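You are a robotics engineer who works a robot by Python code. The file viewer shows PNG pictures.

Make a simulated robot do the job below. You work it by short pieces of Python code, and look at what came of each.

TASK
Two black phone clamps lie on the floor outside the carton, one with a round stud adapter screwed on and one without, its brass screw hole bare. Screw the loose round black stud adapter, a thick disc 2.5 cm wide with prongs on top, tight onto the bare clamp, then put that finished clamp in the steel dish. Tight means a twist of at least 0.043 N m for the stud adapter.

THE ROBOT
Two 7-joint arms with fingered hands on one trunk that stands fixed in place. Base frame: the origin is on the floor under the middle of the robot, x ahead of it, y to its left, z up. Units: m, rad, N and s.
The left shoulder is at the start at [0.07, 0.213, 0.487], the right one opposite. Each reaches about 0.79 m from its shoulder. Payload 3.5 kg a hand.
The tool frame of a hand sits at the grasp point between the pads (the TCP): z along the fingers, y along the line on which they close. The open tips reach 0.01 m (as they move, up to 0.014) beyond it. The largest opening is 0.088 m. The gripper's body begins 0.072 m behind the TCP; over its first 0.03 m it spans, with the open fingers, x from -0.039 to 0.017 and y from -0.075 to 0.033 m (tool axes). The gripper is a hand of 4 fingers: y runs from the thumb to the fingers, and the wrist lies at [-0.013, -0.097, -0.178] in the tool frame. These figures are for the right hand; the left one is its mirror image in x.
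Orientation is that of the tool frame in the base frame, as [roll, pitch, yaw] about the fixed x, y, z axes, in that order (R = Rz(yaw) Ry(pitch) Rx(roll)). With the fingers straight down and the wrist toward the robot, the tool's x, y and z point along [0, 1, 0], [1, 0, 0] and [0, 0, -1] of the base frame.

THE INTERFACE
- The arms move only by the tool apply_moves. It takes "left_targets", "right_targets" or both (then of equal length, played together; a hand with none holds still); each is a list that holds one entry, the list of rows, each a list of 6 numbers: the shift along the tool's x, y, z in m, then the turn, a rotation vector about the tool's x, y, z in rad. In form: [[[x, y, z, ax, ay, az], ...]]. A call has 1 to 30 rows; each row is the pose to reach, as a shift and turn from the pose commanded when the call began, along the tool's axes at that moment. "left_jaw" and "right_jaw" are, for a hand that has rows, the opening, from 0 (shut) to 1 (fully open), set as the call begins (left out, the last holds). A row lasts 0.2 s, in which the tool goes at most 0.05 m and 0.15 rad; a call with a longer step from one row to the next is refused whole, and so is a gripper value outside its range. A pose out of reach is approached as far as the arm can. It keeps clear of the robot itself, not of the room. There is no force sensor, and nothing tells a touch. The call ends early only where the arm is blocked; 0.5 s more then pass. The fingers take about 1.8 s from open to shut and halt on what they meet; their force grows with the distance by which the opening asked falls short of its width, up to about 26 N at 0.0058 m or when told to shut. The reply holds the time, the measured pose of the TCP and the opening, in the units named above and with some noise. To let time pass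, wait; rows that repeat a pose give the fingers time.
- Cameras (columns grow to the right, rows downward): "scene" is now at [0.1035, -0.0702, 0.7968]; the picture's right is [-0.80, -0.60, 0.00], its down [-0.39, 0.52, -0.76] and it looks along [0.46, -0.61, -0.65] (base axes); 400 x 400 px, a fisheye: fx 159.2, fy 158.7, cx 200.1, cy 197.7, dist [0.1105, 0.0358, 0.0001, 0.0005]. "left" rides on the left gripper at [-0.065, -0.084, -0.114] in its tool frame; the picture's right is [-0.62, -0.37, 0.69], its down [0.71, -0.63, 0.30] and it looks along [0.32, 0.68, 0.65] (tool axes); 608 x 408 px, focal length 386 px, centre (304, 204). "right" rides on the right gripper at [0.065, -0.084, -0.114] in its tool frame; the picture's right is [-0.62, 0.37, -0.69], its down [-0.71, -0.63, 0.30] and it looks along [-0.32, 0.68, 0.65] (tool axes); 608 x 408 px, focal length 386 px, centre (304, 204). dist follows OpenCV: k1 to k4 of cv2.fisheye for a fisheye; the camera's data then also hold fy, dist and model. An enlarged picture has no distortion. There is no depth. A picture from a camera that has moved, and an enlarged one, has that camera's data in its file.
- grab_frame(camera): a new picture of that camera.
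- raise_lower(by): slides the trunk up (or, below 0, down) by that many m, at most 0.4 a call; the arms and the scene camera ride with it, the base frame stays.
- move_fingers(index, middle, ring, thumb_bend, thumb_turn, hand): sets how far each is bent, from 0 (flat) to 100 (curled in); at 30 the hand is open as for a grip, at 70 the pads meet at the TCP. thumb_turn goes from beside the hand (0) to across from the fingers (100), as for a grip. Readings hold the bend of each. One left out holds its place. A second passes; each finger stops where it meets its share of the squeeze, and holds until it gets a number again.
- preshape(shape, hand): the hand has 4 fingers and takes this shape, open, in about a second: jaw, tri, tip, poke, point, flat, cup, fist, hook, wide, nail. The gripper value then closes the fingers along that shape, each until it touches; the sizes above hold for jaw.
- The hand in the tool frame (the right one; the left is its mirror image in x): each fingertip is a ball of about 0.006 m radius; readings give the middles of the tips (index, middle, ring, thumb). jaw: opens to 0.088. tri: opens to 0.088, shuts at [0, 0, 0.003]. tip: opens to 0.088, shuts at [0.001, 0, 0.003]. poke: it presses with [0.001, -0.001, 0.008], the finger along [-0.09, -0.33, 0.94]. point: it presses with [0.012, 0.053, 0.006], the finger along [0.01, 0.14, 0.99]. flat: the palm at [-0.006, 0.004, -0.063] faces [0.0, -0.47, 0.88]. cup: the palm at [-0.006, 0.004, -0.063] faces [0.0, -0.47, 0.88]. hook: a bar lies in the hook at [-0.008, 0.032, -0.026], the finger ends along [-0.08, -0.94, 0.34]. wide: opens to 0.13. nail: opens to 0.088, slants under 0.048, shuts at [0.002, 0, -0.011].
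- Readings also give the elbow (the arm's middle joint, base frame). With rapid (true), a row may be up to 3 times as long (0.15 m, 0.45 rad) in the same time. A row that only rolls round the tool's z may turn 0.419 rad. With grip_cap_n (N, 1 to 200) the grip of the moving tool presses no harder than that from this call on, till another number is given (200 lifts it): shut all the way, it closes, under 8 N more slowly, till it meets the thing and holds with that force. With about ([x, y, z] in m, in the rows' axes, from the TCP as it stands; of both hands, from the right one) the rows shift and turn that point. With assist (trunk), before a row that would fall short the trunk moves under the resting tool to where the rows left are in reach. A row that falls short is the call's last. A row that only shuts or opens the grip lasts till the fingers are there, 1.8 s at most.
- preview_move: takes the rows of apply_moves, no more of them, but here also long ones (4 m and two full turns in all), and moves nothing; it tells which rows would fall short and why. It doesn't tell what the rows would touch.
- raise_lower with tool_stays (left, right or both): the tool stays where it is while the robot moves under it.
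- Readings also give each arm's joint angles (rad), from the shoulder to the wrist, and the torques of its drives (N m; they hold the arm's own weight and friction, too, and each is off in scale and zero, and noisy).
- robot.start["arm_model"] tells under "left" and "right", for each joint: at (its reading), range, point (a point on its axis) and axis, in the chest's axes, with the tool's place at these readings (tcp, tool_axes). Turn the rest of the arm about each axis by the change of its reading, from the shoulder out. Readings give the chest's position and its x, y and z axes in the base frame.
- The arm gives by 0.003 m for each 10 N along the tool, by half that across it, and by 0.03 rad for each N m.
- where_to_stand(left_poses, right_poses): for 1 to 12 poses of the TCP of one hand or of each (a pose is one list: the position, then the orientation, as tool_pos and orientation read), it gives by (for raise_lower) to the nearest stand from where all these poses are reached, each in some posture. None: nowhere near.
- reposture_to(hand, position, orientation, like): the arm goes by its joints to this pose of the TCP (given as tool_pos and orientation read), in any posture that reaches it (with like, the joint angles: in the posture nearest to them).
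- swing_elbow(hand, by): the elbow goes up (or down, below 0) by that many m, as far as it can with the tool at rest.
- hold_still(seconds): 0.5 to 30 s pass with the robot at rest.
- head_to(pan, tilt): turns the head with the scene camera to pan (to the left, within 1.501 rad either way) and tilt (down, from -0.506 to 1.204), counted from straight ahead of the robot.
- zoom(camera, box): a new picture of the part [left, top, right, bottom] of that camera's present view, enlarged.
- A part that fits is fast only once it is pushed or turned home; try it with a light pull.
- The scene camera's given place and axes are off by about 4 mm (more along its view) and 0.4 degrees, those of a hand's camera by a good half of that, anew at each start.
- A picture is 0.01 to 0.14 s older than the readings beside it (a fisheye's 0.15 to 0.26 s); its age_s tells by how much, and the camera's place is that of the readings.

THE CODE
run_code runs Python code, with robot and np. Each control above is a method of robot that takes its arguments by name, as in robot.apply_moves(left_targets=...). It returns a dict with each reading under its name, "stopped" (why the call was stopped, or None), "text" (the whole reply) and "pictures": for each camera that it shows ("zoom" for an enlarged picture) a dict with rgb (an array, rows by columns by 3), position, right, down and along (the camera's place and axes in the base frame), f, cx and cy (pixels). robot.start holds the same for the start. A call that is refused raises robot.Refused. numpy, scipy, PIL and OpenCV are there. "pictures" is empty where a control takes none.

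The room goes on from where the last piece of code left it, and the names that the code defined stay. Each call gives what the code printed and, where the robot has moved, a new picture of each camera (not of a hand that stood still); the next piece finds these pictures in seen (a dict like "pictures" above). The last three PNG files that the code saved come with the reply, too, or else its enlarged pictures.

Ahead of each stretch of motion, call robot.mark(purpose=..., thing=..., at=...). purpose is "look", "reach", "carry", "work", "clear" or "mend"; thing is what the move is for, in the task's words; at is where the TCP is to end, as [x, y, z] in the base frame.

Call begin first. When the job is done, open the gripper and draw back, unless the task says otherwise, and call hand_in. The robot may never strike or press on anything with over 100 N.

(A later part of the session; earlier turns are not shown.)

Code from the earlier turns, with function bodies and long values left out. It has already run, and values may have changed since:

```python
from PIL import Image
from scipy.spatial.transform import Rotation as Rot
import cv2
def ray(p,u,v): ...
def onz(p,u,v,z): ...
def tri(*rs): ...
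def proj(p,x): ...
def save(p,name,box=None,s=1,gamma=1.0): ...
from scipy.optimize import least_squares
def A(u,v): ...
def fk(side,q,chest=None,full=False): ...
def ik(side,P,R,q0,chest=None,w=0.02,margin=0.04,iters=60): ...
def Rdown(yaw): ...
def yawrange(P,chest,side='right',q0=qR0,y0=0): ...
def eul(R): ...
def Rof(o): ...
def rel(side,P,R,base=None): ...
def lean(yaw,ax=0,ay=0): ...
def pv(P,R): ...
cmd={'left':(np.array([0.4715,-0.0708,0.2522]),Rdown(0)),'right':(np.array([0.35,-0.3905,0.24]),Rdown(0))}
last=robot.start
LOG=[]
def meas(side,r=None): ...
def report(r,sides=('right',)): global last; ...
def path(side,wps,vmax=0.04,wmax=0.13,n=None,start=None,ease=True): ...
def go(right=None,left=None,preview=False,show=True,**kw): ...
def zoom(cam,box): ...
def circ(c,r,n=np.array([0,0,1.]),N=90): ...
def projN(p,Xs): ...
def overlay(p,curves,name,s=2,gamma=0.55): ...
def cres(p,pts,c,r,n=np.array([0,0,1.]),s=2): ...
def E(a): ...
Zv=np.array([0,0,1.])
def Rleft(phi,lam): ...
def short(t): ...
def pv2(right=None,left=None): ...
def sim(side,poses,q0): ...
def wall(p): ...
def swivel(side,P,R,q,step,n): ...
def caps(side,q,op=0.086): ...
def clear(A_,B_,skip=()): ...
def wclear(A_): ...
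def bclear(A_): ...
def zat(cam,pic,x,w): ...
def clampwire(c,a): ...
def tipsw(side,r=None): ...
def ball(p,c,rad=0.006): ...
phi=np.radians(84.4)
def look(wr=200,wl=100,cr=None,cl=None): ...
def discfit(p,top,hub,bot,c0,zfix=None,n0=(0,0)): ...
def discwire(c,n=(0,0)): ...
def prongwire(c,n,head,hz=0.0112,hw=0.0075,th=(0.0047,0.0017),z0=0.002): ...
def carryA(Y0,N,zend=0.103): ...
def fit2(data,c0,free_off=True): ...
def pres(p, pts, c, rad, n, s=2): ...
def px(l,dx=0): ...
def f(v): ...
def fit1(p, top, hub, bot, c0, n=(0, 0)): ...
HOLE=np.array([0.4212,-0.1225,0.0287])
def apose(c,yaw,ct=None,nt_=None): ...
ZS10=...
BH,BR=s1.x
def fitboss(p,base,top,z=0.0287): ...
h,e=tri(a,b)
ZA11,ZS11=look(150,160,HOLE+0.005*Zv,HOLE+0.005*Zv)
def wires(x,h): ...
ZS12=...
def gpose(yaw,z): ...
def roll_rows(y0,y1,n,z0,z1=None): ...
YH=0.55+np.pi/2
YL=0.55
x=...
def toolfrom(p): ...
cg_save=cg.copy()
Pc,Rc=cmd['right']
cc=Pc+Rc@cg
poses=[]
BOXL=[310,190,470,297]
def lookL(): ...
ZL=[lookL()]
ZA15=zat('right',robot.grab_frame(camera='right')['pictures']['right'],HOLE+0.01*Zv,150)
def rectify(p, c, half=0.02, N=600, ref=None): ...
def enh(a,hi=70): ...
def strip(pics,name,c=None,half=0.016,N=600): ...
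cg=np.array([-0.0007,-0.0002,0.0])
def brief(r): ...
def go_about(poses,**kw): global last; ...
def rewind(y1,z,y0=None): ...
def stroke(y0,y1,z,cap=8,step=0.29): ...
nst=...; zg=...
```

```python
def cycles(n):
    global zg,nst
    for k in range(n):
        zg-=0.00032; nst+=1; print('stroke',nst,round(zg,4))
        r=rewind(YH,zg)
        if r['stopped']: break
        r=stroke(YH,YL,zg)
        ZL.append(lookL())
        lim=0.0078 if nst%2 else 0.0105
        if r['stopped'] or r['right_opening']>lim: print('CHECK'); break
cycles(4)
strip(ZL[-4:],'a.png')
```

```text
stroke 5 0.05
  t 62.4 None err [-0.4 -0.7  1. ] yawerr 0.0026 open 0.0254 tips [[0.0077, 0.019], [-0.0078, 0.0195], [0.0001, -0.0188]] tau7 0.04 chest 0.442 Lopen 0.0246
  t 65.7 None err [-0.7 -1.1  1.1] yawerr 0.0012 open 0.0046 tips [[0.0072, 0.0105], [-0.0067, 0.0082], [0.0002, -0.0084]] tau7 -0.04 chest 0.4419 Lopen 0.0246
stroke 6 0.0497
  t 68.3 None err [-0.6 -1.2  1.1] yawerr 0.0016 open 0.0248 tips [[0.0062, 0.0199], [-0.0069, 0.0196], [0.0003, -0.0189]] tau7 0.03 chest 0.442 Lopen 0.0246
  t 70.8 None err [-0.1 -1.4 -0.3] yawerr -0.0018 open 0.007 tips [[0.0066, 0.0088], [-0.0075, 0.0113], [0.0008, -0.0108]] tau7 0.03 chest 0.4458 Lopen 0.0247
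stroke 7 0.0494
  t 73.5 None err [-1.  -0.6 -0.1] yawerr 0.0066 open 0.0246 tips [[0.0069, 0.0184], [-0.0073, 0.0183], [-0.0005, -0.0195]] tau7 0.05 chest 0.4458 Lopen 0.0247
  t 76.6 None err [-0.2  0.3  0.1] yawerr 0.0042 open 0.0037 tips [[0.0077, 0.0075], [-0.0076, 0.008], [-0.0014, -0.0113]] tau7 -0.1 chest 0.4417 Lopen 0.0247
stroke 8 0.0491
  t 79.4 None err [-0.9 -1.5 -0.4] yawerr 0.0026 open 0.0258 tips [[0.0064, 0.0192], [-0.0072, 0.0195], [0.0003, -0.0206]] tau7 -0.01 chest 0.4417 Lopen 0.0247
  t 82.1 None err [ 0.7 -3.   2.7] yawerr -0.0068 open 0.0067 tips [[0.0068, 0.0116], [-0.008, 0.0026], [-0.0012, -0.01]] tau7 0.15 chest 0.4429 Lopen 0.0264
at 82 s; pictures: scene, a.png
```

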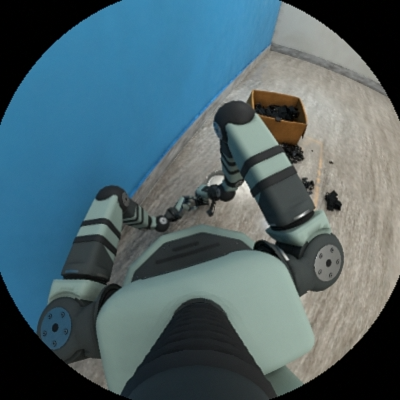

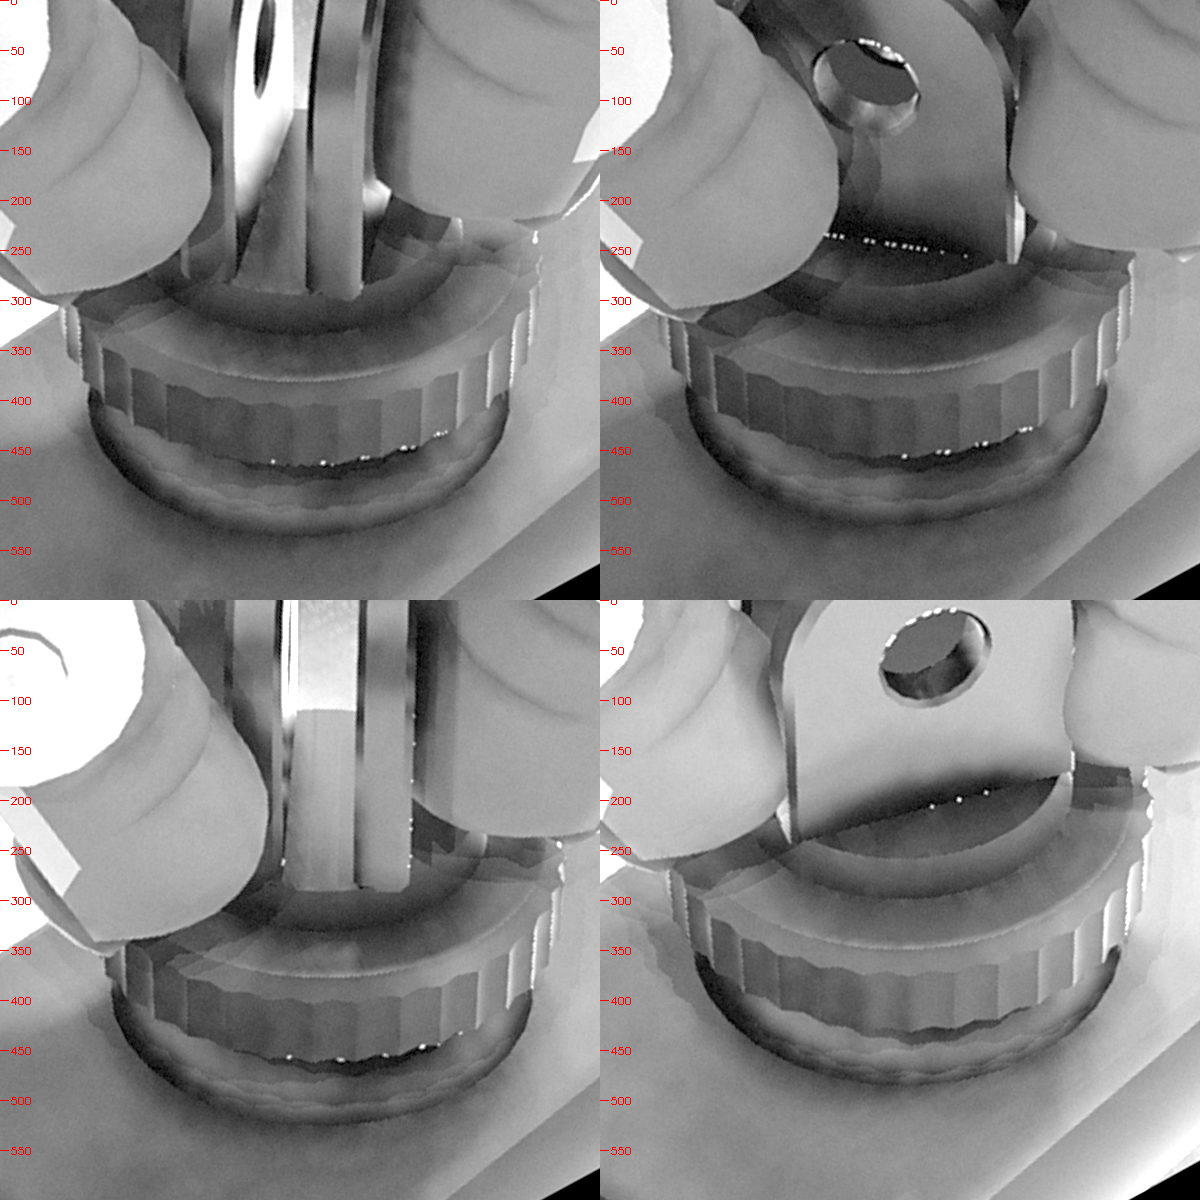

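```python
report(last,('right','left'))
H=robot.grab_frame(camera='right')['pictures']['right']; G=robot.grab_frame(camera='left')['pictures']['left']
ZA16=zat('right',H,HOLE,260); ZS16=zat('left',G,HOLE+0.008*E(phi)-0.005*Zv,300)
def clampwire(c,a,top=0.0255):
    e=E(a); n=E(a+np.pi/2); c=np.array([c[0],c[1],0])
    rect=lambda z: np.array([c+e*i*0.0325+n*j*0.015+Zv*z for i,j in((1,1),(1,-1),(-1,-1),(-1,1),(1,1))])
    return [rect(top),rect(-0.0005),circ(c+top*Zv,BR)]
overlay(ZA16,clampwire(h,phi),'a.png',gamma=0.5); overlay(ZS16,clampwire(h,phi),'b.png',gamma=0.5)
```

```text
t 82.1 stopped None chest [0.0016, -0.0001, 0.4429]
right pos [ 0.4213 -0.1244  0.0518] err mm [ 0.7 -3.   2.7] rot err [ 0.0017 -0.0067 -0.0068] open 0.0067 bend [65.0, 72.0, 100.0, 67.0, 100.0]
  tips [[0.0068, 0.0116, 0.0026], [-0.008, 0.0026, 0.0008], [-0.0211, -0.0052, -0.0547], [-0.0012, -0.01, 0.0021]] 
  q [1.92, -0.154, -0.129, 2.07, -0.546, 0.714, -0.635] tau [12.72, -0.44, 1.86, -1.43, -1.28, 0.68, 0.15]
left pos [ 0.4244 -0.0911  0.0218] err mm [ 1.7  2.3 -1.1] rot err [0.005  0.0037 0.0044] open 0.0264 bend [60.0, 100.0, 100.0, 58.0, 99.0]
  tips [[-0.0055, 0.0181, 0.0031], [0.007, -0.0021, -0.0491], [0.0209, -0.0039, -0.0551], [-0.0024, -0.0204, 0.0027]] 
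  q [1.363, -0.171, 0.047, 1.447, -1.012, 0.745, -0.047] tau [13.55, -3.55, 3.7, 0.2, -2.18, -0.35, -0.03]
at 82 s; pictures: a.png, b.png
```

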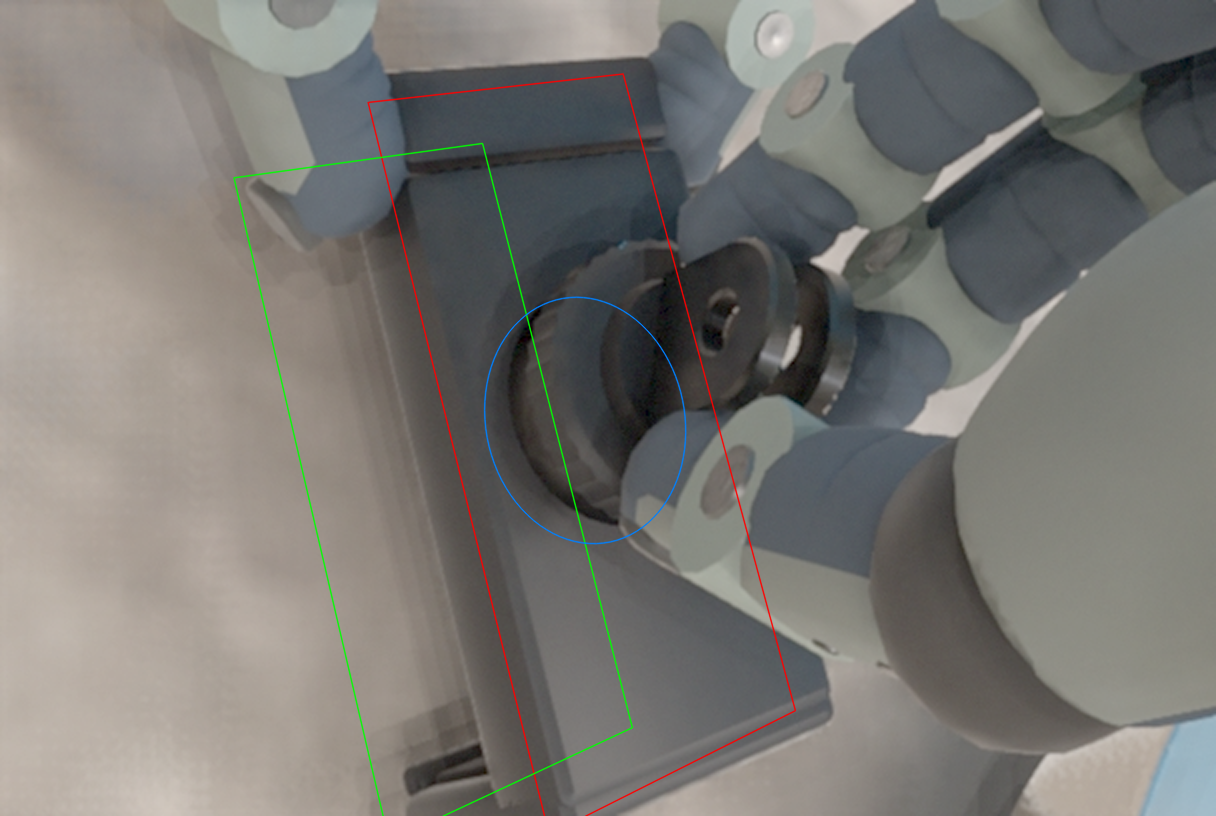

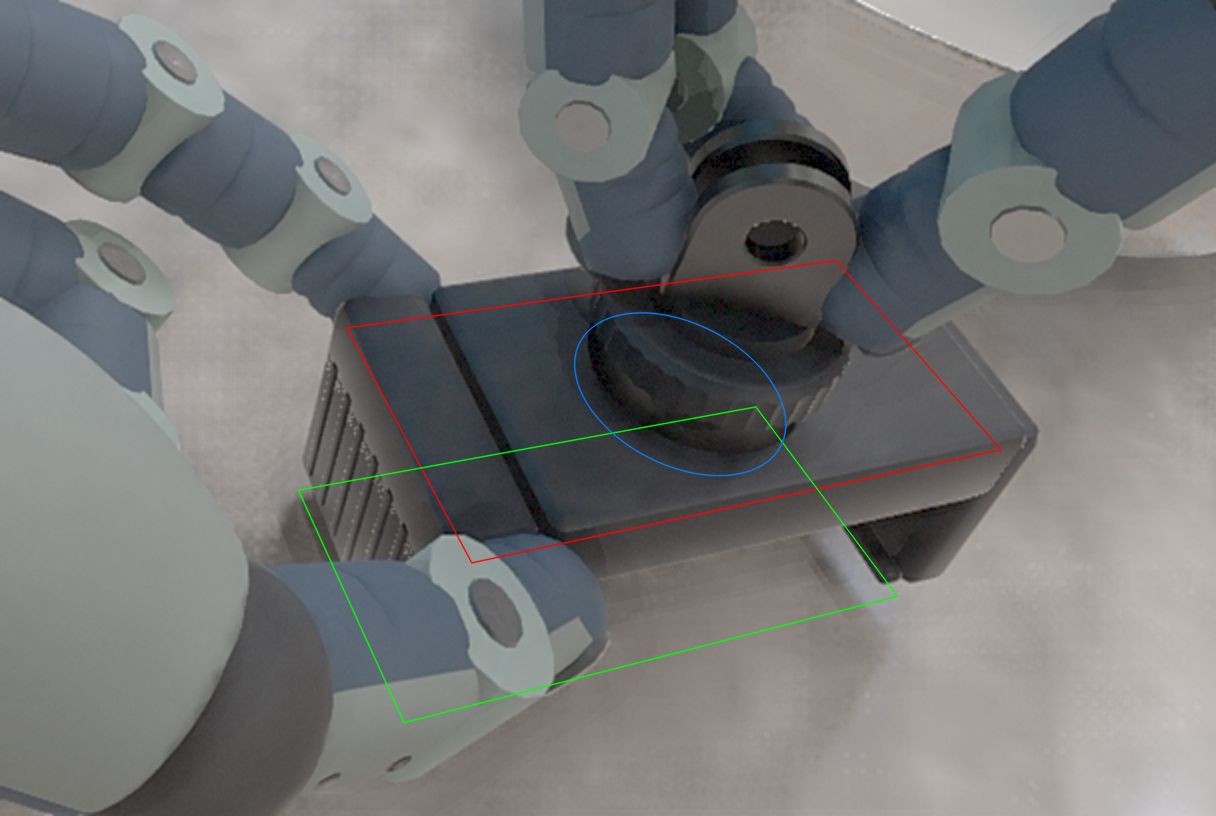

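```python
save(H,'a.png',None,2,0.6); save(G,'b.png',None,2,0.6)
ZSc=zoom('scene',[172,168,232,228]); save(ZSc,'c.png',None,2,0.7)
chest=np.array(last['chest position'])
ends=[r_ for r_ in LOG if 'right_tool_pos' in r_ and r_['clock']>42 and abs(r_['right_joint angles'][3]-2.07)<0.05]
for r_ in ends: print(r_['clock'],r_['right_joint torques'],r_['left_joint torques'],r_['left_tool_pos'],r_['left_fingertips'][0],r_['left_fingertips'][3])
for side in ('left','right'):
    T=np.array([r_[side+'_joint torques'] for r_ in ends if r_['clock']<80]); d=np.array(last[side+'_joint torques'])-T.mean(0); sd=T.std(0)+0.02
    p,R_,pts,ax=fk(side,last[side+'_joint angles'],chest,True)
    J=np.vstack([np.cross(ax,h-pts).T,ax.T])
    A_=J.T/sd[:,None]; w=np.linalg.lstsq(np.vstack([A_,np.diag([1/30]*3+[1/1.]*3)]),np.r_[-d/sd,np.zeros(6)],rcond=None)[0]
    print(side,'d',d.round(2),'sd',sd.round(2),'external F',w[:3].round(1),'M about hole',w[3:].round(3))
```

```text
42.9 [12.09, -0.04, 0.49, -0.13, -0.8, 0.28, -0.04] [13.54, -0.6, 1.43, -0.22, -1.16, 0.3, -0.11] [0.4226, -0.0935, 0.0232] [-0.0001, 0.0186, 0.0031] [-0.0003, -0.0197, 0.0019]
42.9 [12.09, -0.04, 0.49, -0.13, -0.8, 0.28, -0.04] [13.54, -0.6, 1.43, -0.22, -1.16, 0.3, -0.11] [0.4226, -0.0935, 0.0232] [-0.0001, 0.0186, 0.0031] [-0.0003, -0.0197, 0.0019]
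48.6 [13.65, 0.69, -0.04, -1.35, -0.52, 0.71, -0.01] [13.1, -0.7, 1.07, -0.18, -0.97, 0.08, -0.11] [0.4227, -0.0938, 0.0232] [0.0002, 0.0179, 0.0036] [-0.0003, -0.0197, 0.0019]
54.4 [13.87, 1.14, -0.41, -0.72, -0.39, 0.69, 0.01] [12.9, -0.42, 0.58, -0.09, -0.69, 0.24, -0.16] [0.4226, -0.0941, 0.0234] [0.0002, 0.0179, 0.0036] [-0.0002, -0.0184, 0.0017]
59.7 [13.22, 0.49, -0.29, -0.76, -0.26, 0.6, -0.02] [12.97, -1.2, 1.28, -0.03, -0.98, 0.17, -0.1] [0.4227, -0.0938, 0.0232] [0.0002, 0.0179, 0.0036] [-0.0002, -0.0199, 0.002]
65.7 [12.28, 0.26, -0.04, -1.34, -0.67, 0.45, -0.04] [12.34, -1.73, 1.52, -0.38, -1.29, 0.04, -0.12] [0.4229, -0.0935, 0.0233] [0.0002, 0.0179, 0.0036] [-0.0002, -0.0199, 0.002]
70.8 [13.57, 0.41, 0.07, -1.16, -0.58, 0.64, 0.03] [12.84, -1.4, 1.53, 0.09, -1.04, 0.0, -0.1] [0.4229, -0.0936, 0.0233] [0.0002, 0.0179, 0.0036] [-0.0002, -0.0199, 0.002]
76.6 [13.53, 0.85, -0.85, -0.44, -0.41, 0.42, -0.1] [13.18, -0.06, 0.84, -0.21, -0.85, 0.35, -0.11] [0.4225, -0.0941, 0.0232] [0.0002, 0.0179, 0.0036] [-0.0002, -0.0199, 0.002]
82.1 [12.72, -0.44, 1.86, -1.43, -1.28, 0.68, 0.15] [13.55, -3.55, 3.7, 0.2, -2.18, -0.35, -0.03] [0.4244, -0.0911, 0.0218] [-0.0055, 0.0181, 0.0031] [-0.0024, -0.0204, 0.0027]
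82.1 [12.72, -0.44, 1.86, -1.43, -1.28, 0.68, 0.15] [13.55, -3.55, 3.7, 0.2, -2.18, -0.35, -0.03] [0.4244, -0.0911, 0.0218] [-0.0055, 0.0181, 0.0031] [-0.0024, -0.0204, 0.0027]
left d [ 0.5  -2.71  2.49  0.36 -1.16 -0.53  0.08] sd [0.39 0.54 0.35 0.15 0.2  0.14 0.04] external F [ 2.9  4.5 -4.8] M about hole [-0.466 -0.049 -0.263]
right d [-0.32 -0.91  1.93 -0.68 -0.73  0.17  0.18] sd [0.73 0.41 0.44 0.49 0.2  0.18 0.06] external F [-1.1 -5.   2.9] M about hole [0.317 0.173 0.272]
at 82 s; pictures: a.png, b.png, c.png
```

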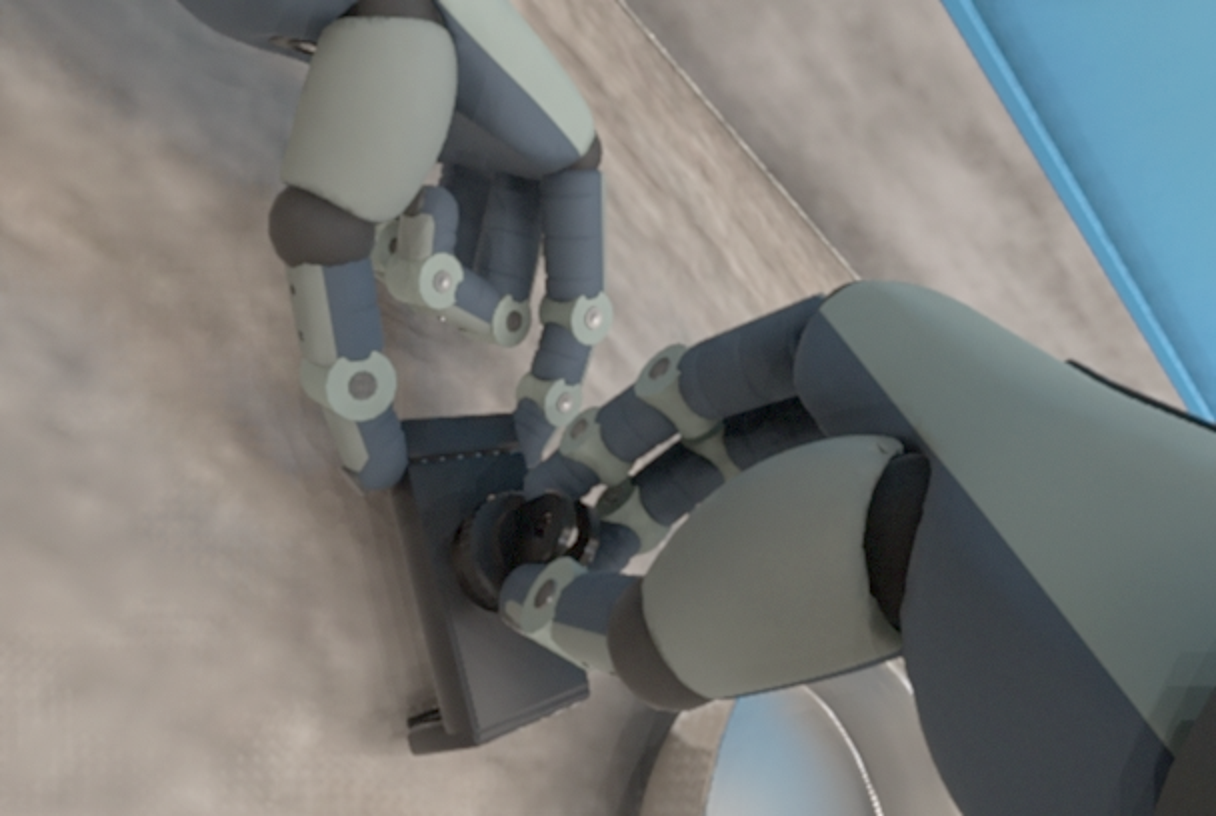

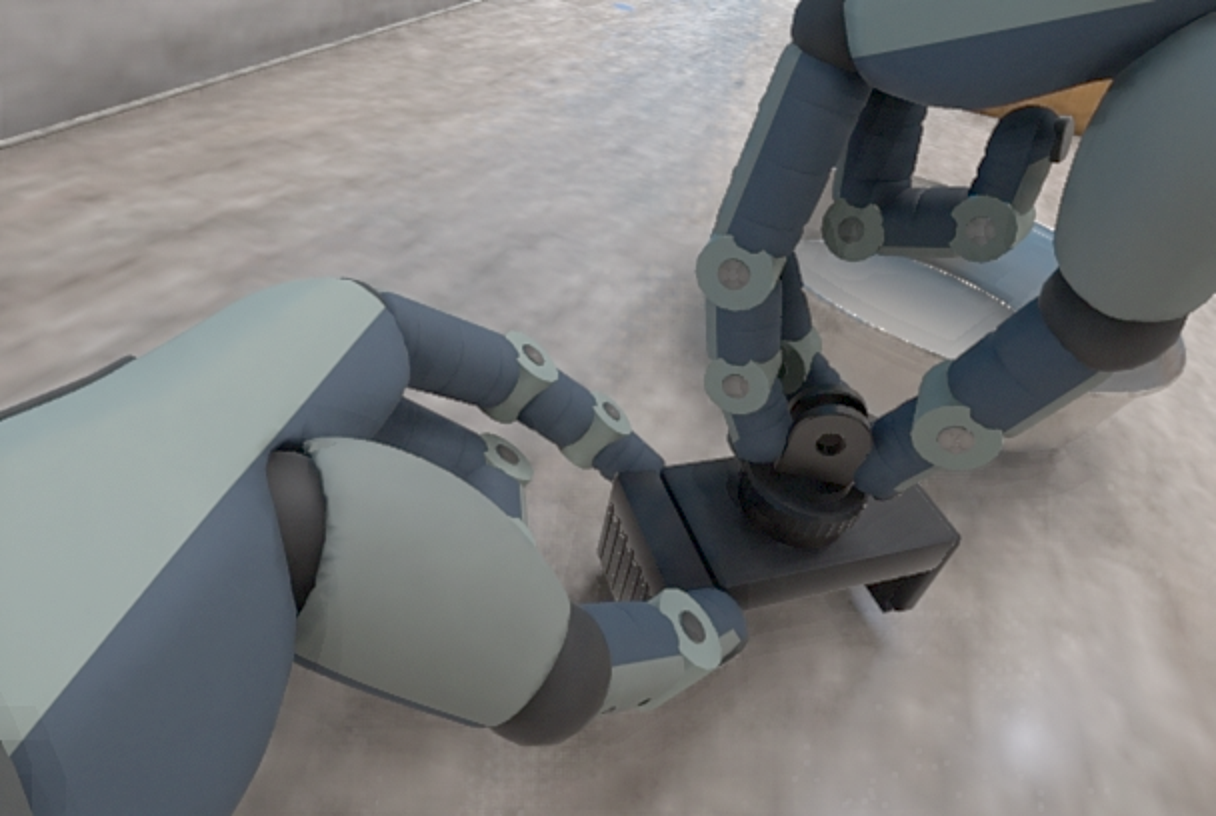

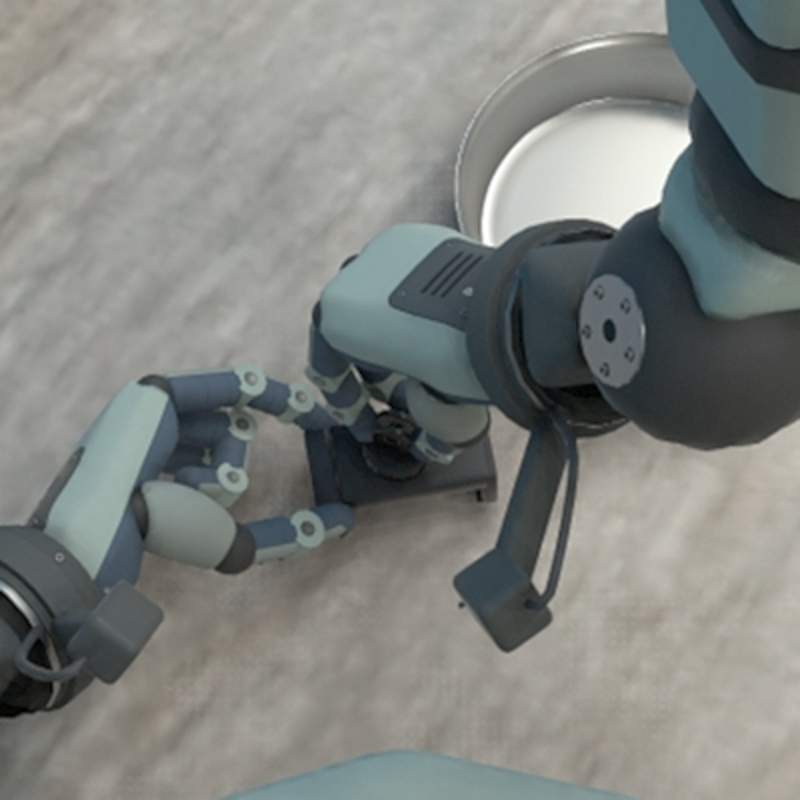

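```python
zg=0.0495
poses=[cmd['right'],gpose(YL+0.12,zg+0.001)]+roll_rows(YL+0.12,2.5,5,zg+0.001)
t=pv2(poses); print(t)
if 'every row' in t:
    r=go_about(poses,right_jaw=0.30); report(r,('right','left'))
    H=robot.grab_frame(camera='right')['pictures']['right']; G=robot.grab_frame(camera='left')['pictures']['left']
    ZA17=zat('right',H,HOLE+0.01*Zv,150); ZS17=zat('left',G,HOLE+0.008*E(phi)-0.005*Zv,300)
    x=h+0.0055*Zv
    overlay(ZA17,wires(x,h)[:4]+prongwire(x,(0,0),2.5,hz=0.0116,th=(0.0042,)),'a.png',gamma=0.45); overlay(ZS17,clampwire(h,phi),'b.png',gamma=0.5)
```

```text
every row is in reach
  t 85.0 None err [ 1.6 -0.4 -0.1] yawerr 0.0064 open 0.0276 tips [[0.0075, 0.0186], [-0.0081, 0.0188], [0.0, -0.0198]] tau7 -0.05 chest 0.4532 Lopen 0.026
t 85.0 stopped None chest [0.0009, 0.0003, 0.4532]
right pos [ 0.4218 -0.1229  0.0504] err mm [ 1.6 -0.4 -0.1] rot err [-0.0004 -0.0005  0.0064] open 0.0276 bend [58.0, 58.0, 95.0, 57.0, 100.0]
  tips [[0.0075, 0.0186, 0.0035], [-0.0081, 0.0188, 0.0038], [-0.021, -0.0058, -0.0474], [0.0, -0.0198, 0.0024]] 
  q [1.641, -0.194, -0.414, 1.171, -1.178, -0.672, -1.752] tau [15.68, 0.71, -1.09, -2.51, -0.99, -0.01, -0.05]
left pos [ 0.4224 -0.0936  0.0232] err mm [-0.3 -0.2  0.3] rot err [ 0.0019  0.003  -0.0008] open 0.026 bend [60.0, 100.0, 100.0, 58.0, 96.0]
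  tips [[-0.0062, 0.0169, 0.0026], [0.007, -0.0021, -0.0491], [0.0209, -0.0039, -0.0551], [-0.0077, -0.0202, 0.0028]] 
  q [1.326, -0.173, 0.045, 1.396, -1.004, 0.735, -0.038] tau [13.59, -0.87, 1.64, -0.12, -1.32, 0.28, -0.12]
at 85 s; pictures: scene, right, a.png, b.png
```

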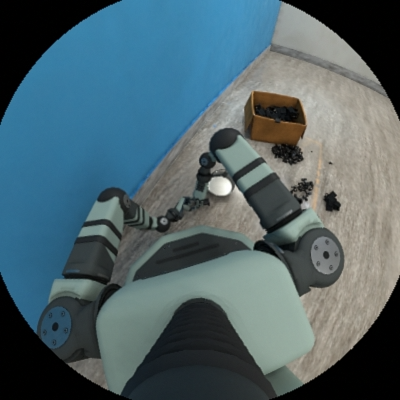

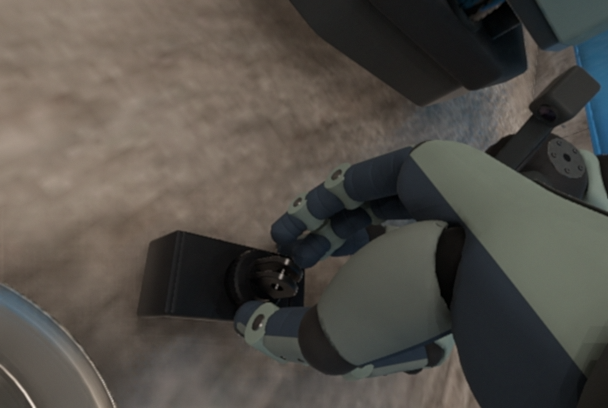

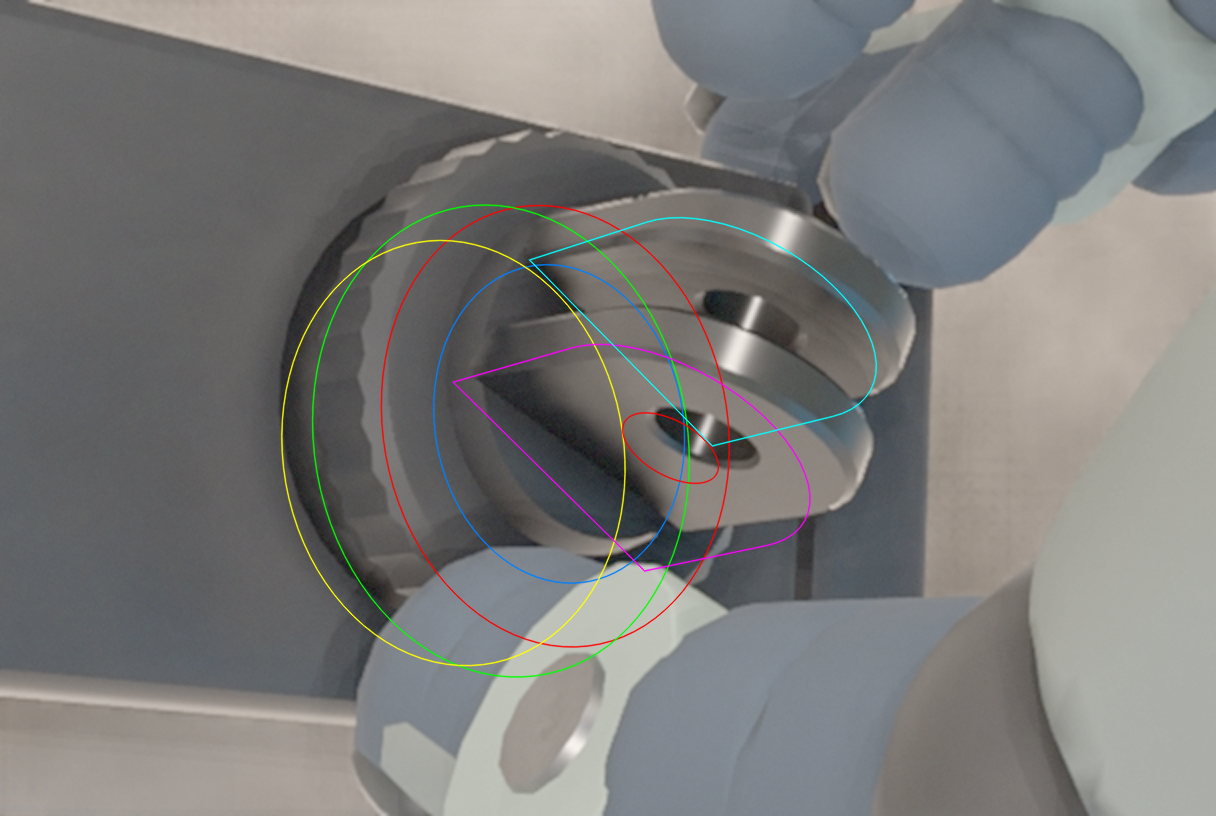

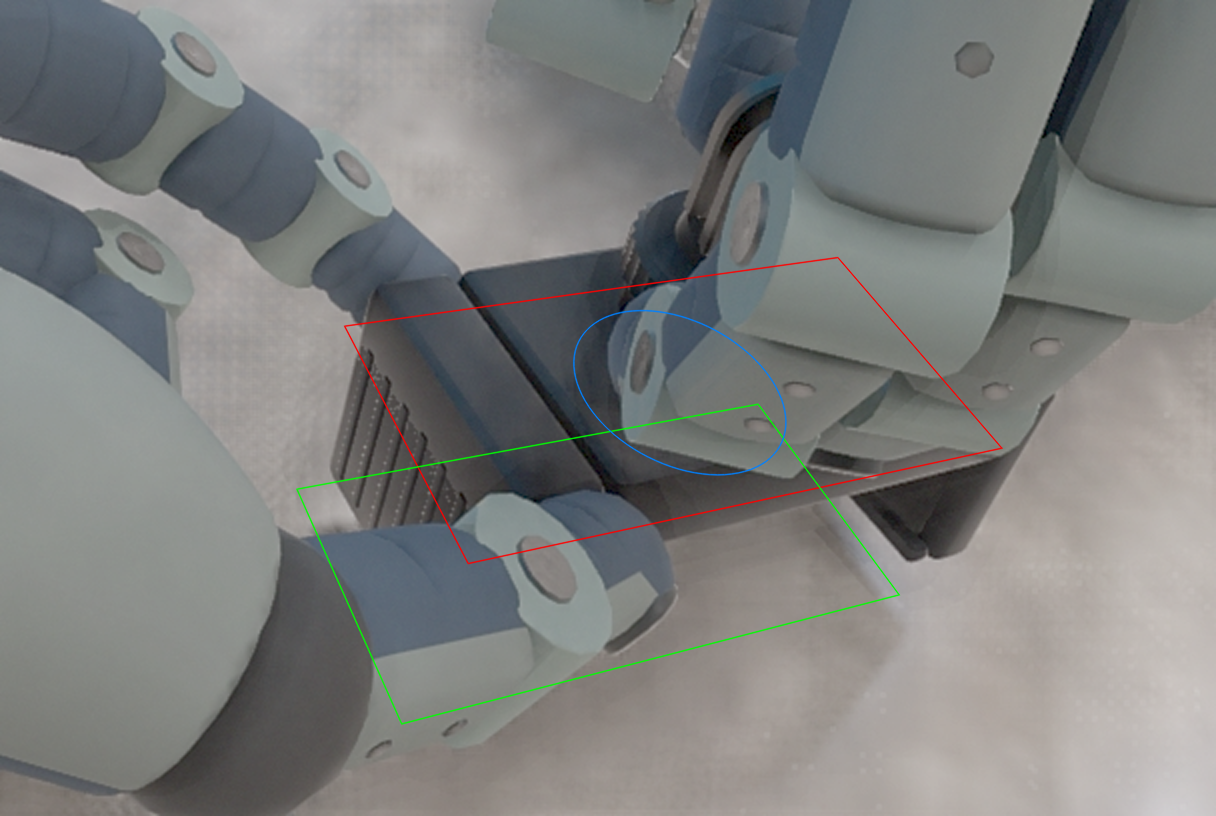

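```python
ZA18=zat('right',H,HOLE-0.008*E(phi)-0.003*Zv,260)
save(ZA18,'a.png',None,2,0.5)
ZSc=zoom('scene',[182,182,222,222]); save(ZSc,'c.png',None,2,0.6)
ZS18=zat('left',G,HOLE+0.004*E(phi)-0.005*Zv,240); save(ZS18,'b.png',None,2,0.5)
```

```text
at 85 s; pictures: a.png, c.png, b.png
```

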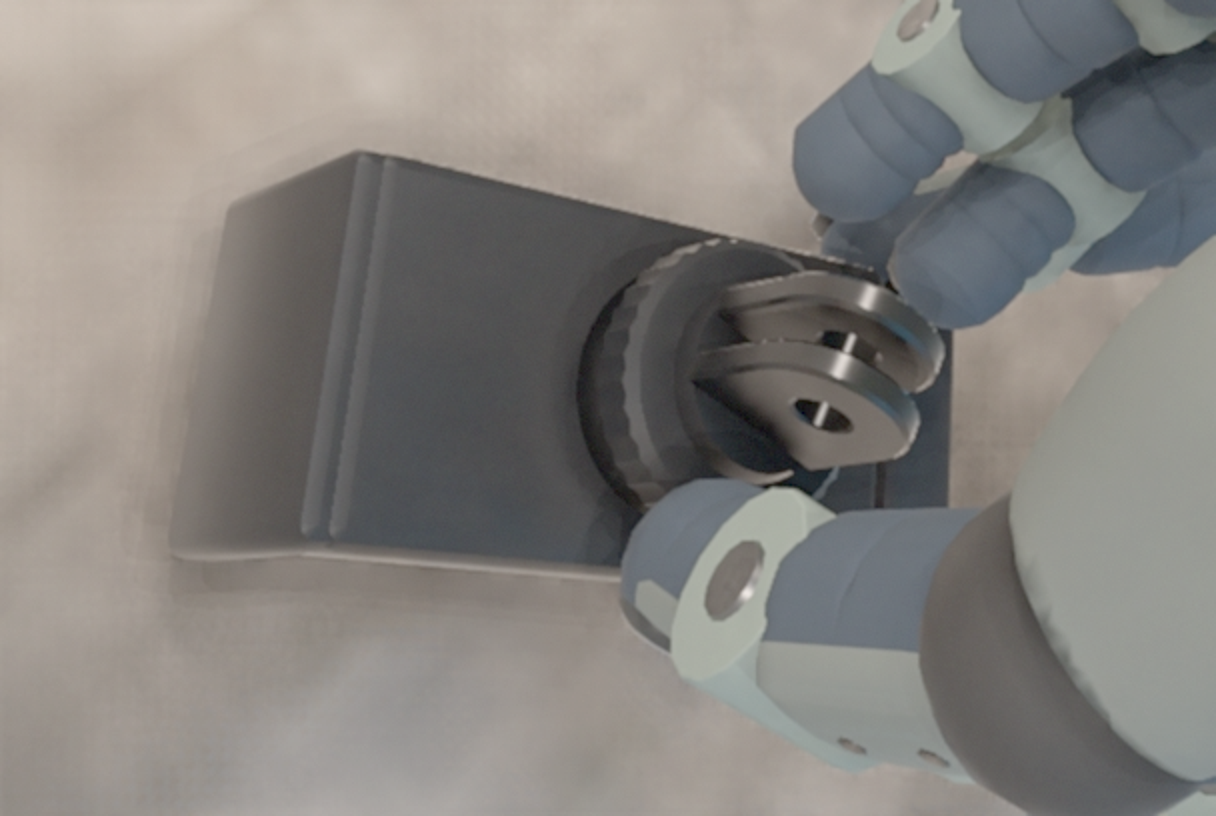

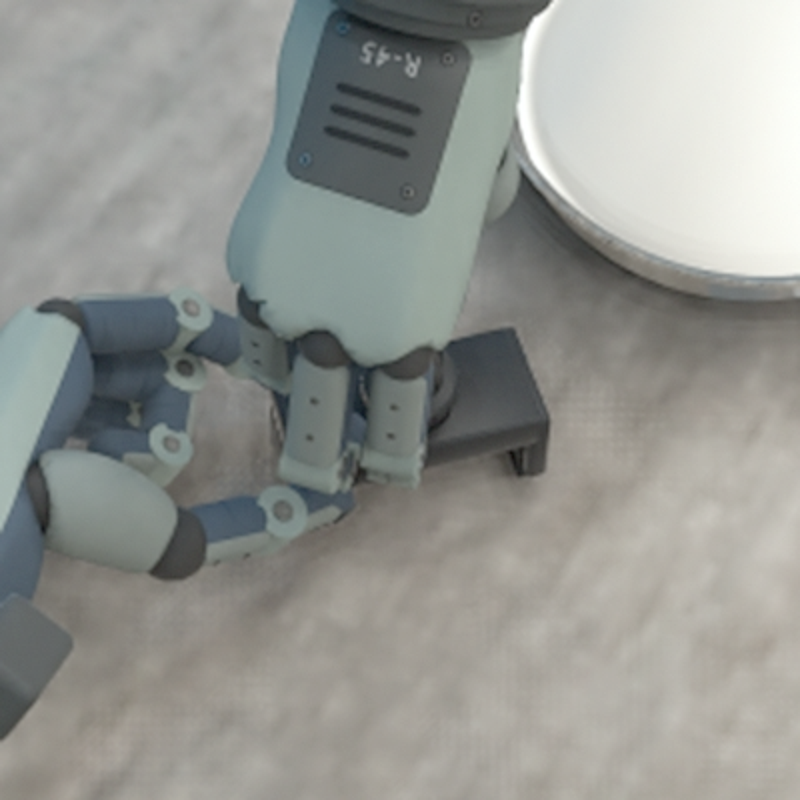

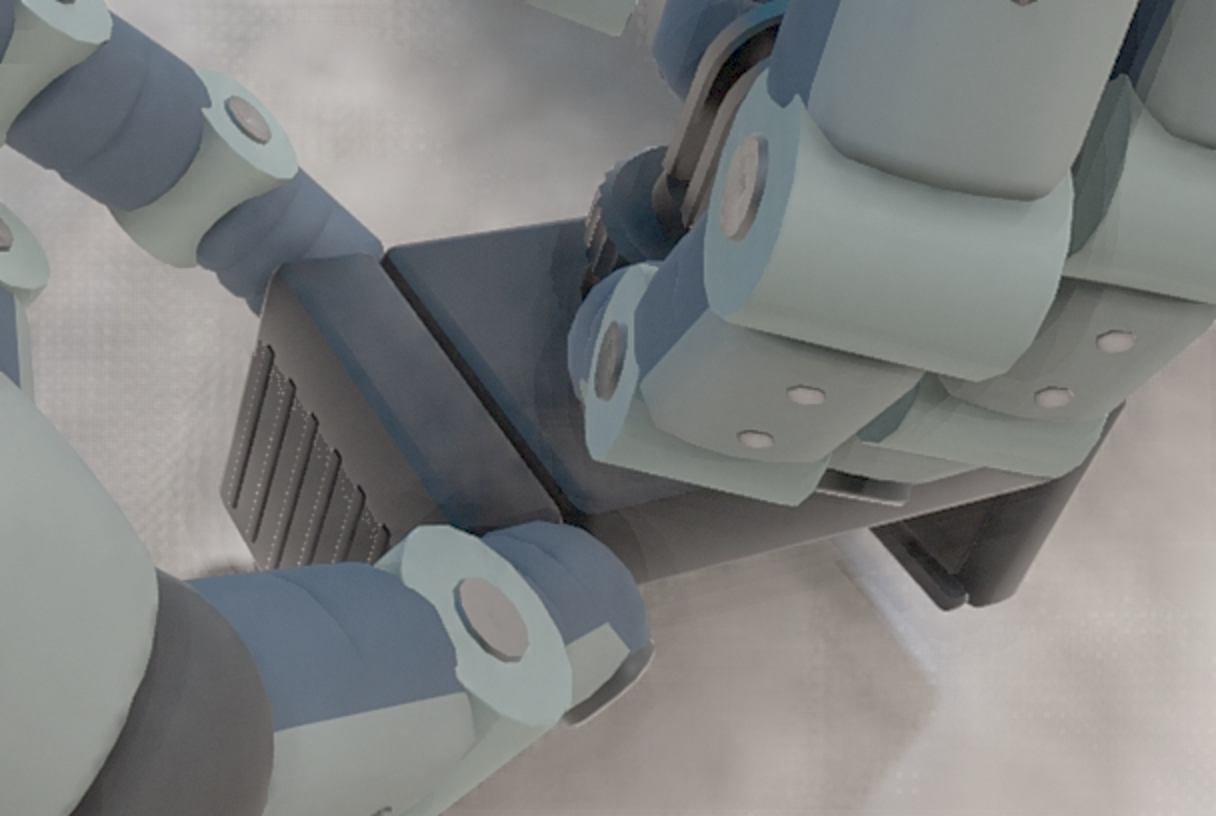

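```python
# model points (u toward the left hand, w toward the robot, z)
obs=[(ZS18,(283,262),(0.0318,-0.0143,0.0258)),(ZS18,(384,256),(0.0245,-0.0147,0.0258)),(ZS18,(563,518),(0.0245,0.0147,0.0252)),(ZS18,(222,492),(0.032,-0.0145,0.0005)),(ZS18,(1012,597),(-0.032,0.0145,0.0005)),
     (ZA18,(360,153),(-0.0318,0.0143,0.0258)),(ZA18,(303,533),(-0.0318,-0.0138,0.0258)),(ZA18,(229,208),(-0.032,0.0145,0.0005)),(ZA18,(172,552),(-0.032,-0.0145,0.0005))]
def cpose(v): return np.array(v[:3]),Rot.from_rotvec([v[3],v[4],0]).as_matrix()@Rot.from_rotvec([0,0,v[5]]).as_matrix()
def f(v):
    t,R_=cpose(v); return np.concatenate([(proj(p_,t+R_@np.array(m))*2-uv)/p_['f']*80 for p_,uv,m in obs])
s_=least_squares(f,[0.42,-0.122,0.005,0,0,phi],x_scale=[.001]*3+[.02]*3); print(s_.x.round(4),s_.fun.round(1))
tC,RC=cpose(s_.x); nC=RC[:,2]; xd=tC+RC@[0,0,0.0295+0.0053]; print('disc top',xd.round(4),'n',nC.round(3))
P,R=toolfrom(ZA17); print('tool',P.round(4),'disc in tool',(R.T@(xd-P)).round(4),'prong hole centre',(R.T@(xd+0.0116*nC-P)).round(4))
zp=xd[2]+0.002
x1=onz(ZA17,480/2,378/2,zp);x2=onz(ZA17,680/2,530/2,zp); d=x1-x2; hd=np.arctan2(d[1],d[0])-np.pi/2; print(np.linalg.norm(d),hd%(2*np.pi))
overlay(ZA17,discwire(xd,nC[:2])[:3]+prongwire(xd,nC[:2],hd%(2*np.pi),hz=0.0116,th=(0.0042,)),'a.png',gamma=0.45)
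```

```text
[ 0.4194 -0.1275  0.0044  0.0074  0.0822  1.4619] [ 2.2  0.8  0.1  0.2 -0.6 -0.1  2.4 -0.3 -0.7  0.7  1.1  2.2  0.2 -0.4
  1.1  1.2 -0.2 -0.5]
disc top [ 0.4222 -0.1278  0.0391] n [ 0.082 -0.007  0.997]
tool [ 0.4196 -0.1235  0.05  ] disc in tool [ 0.0019 -0.0046  0.011 ] prong hole centre [ 0.0014 -0.0054 -0.0006]
0.014156181241928542 2.6359818714305234
at 85 s; pictures: a.png
```

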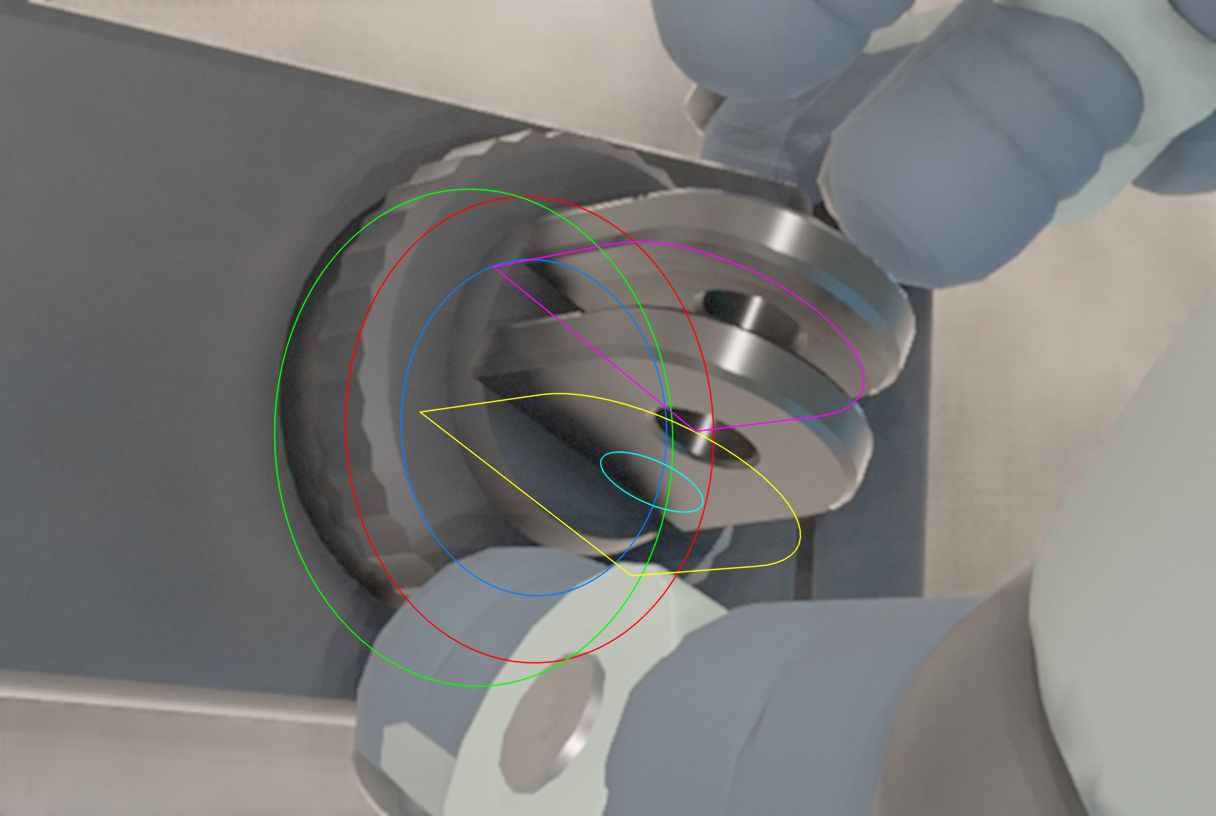

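```python
for zz in (0.0497,0.0507,0.0517):
    hn=onz(ZA17,707/2,437/2,zz); cpr=hn+0.0042*E(2.62); print(zz,cpr.round(4),(R.T@(cpr-P)).round(4))
hn=onz(ZA17,707/2,437/2,0.0507); cpr=hn+0.0042*E(2.62)
Pc,Rc=cmd['right']; YG=2.58
cpr_cmd=cpr+(Pc-P)*np.array([1,1,1])   # same place, in the commanded frame
Rn=Rdown(YG); Pn=cpr_cmd-Rn@np.array([-0.0006,-0.0003,0.003]); print(Pc,Pn)
pr=path('right',[(Pn,Rn)],n=2)
t=pv2(pr); print(t)
if 'every row' in t:
    robot.mark(purpose='work',thing='stud adapter (check that it is tight)',at=[float(v) for v in Pn])
    r=go(right=pr)
    r=go(right=[cmd['right']]*2,right_jaw=0.0,grip_cap_n=9); report(r,('left',))
    H=robot.grab_frame(camera='right')['pictures']['right']; G=robot.grab_frame(camera='left')['pictures']['left']
    ZA19=zat('right',H,HOLE-0.006*E(phi)+0.003*Zv,240); ZS19=zat('left',G,HOLE+0.004*E(phi)-0.003*Zv,240); R19=r
    save(ZA19,'a.png',None,2,0.45); save(ZS19,'b.png',None,2,0.5)
```

```text
0.0497 [ 0.4208 -0.1237  0.0497] [-0.0005 -0.001   0.0003]
0.0507 [ 0.421  -0.1246  0.0507] [ 0.     -0.0017 -0.0007]
0.0517 [ 0.4212 -0.1254  0.0517] [ 0.0006 -0.0024 -0.0017]
[ 0.42022084 -0.12254111  0.0505    ] [ 0.42101766 -0.12393523  0.05415935]
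every row is in reach
t 85.9 stopped None chest [0.001, 0.0003, 0.4527]
right pos [ 0.4205 -0.1237  0.0542] err mm [-0.5  0.2  0. ] rot err [0.005  0.0023 0.0014] open 0.0276 bend [58.0, 58.0, 95.0, 57.0, 100.0]
  tips [[0.0075, 0.0186, 0.0035], [-0.0081, 0.0188, 0.0038], [-0.021, -0.0058, -0.0474], [0.0, -0.0198, 0.0024]] 
  q [1.639, -0.201, -0.421, 1.141, -1.201, -0.719, -1.775] tau [15.05, 0.65, -0.6, -2.94, -0.82, -0.02, 0.03]
t 88.2 stopped None chest [0.0009, 0.0003, 0.4527]
right pos [ 0.4213 -0.1245  0.0542] err mm [ 0.3 -0.6  0. ] rot err [ 0.0055  0.0031 -0.0006] open 0.0036 bend [70.0, 71.0, 100.0, 63.0, 100.0]
  tips [[0.007, 0.0022, 0.0029], [-0.0067, 0.0054, 0.0015], [-0.0209, -0.0062, -0.0521], [-0.0009, -0.0136, 0.0023]] 
  q [1.639, -0.199, -0.421, 1.143, -1.201, -0.719, -1.775] tau [16.8, 0.51, -1.07, -3.54, -0.59, 0.51, -0.12]
t 88.2 stopped None chest [0.0009, 0.0003, 0.4527]
left pos [ 0.4243 -0.0918  0.0238] err mm [1.6 1.6 0.9] rot err [0.0012 0.006  0.0039] open 0.0243 bend [59.0, 100.0, 100.0, 59.0, 99.0]
  tips [[0.0004, 0.0174, 0.0027], [0.007, -0.0021, -0.0491], [0.0209, -0.0039, -0.0551], [-0.003, -0.0195, 0.003]] 
  q [1.33, -0.171, 0.047, 1.403, -1.002, 0.737, -0.037] tau [12.13, -1.84, 1.45, 0.63, -1.2, -0.37, -0.19]
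at 88 s; pictures: scene, right, a.png, b.png
```

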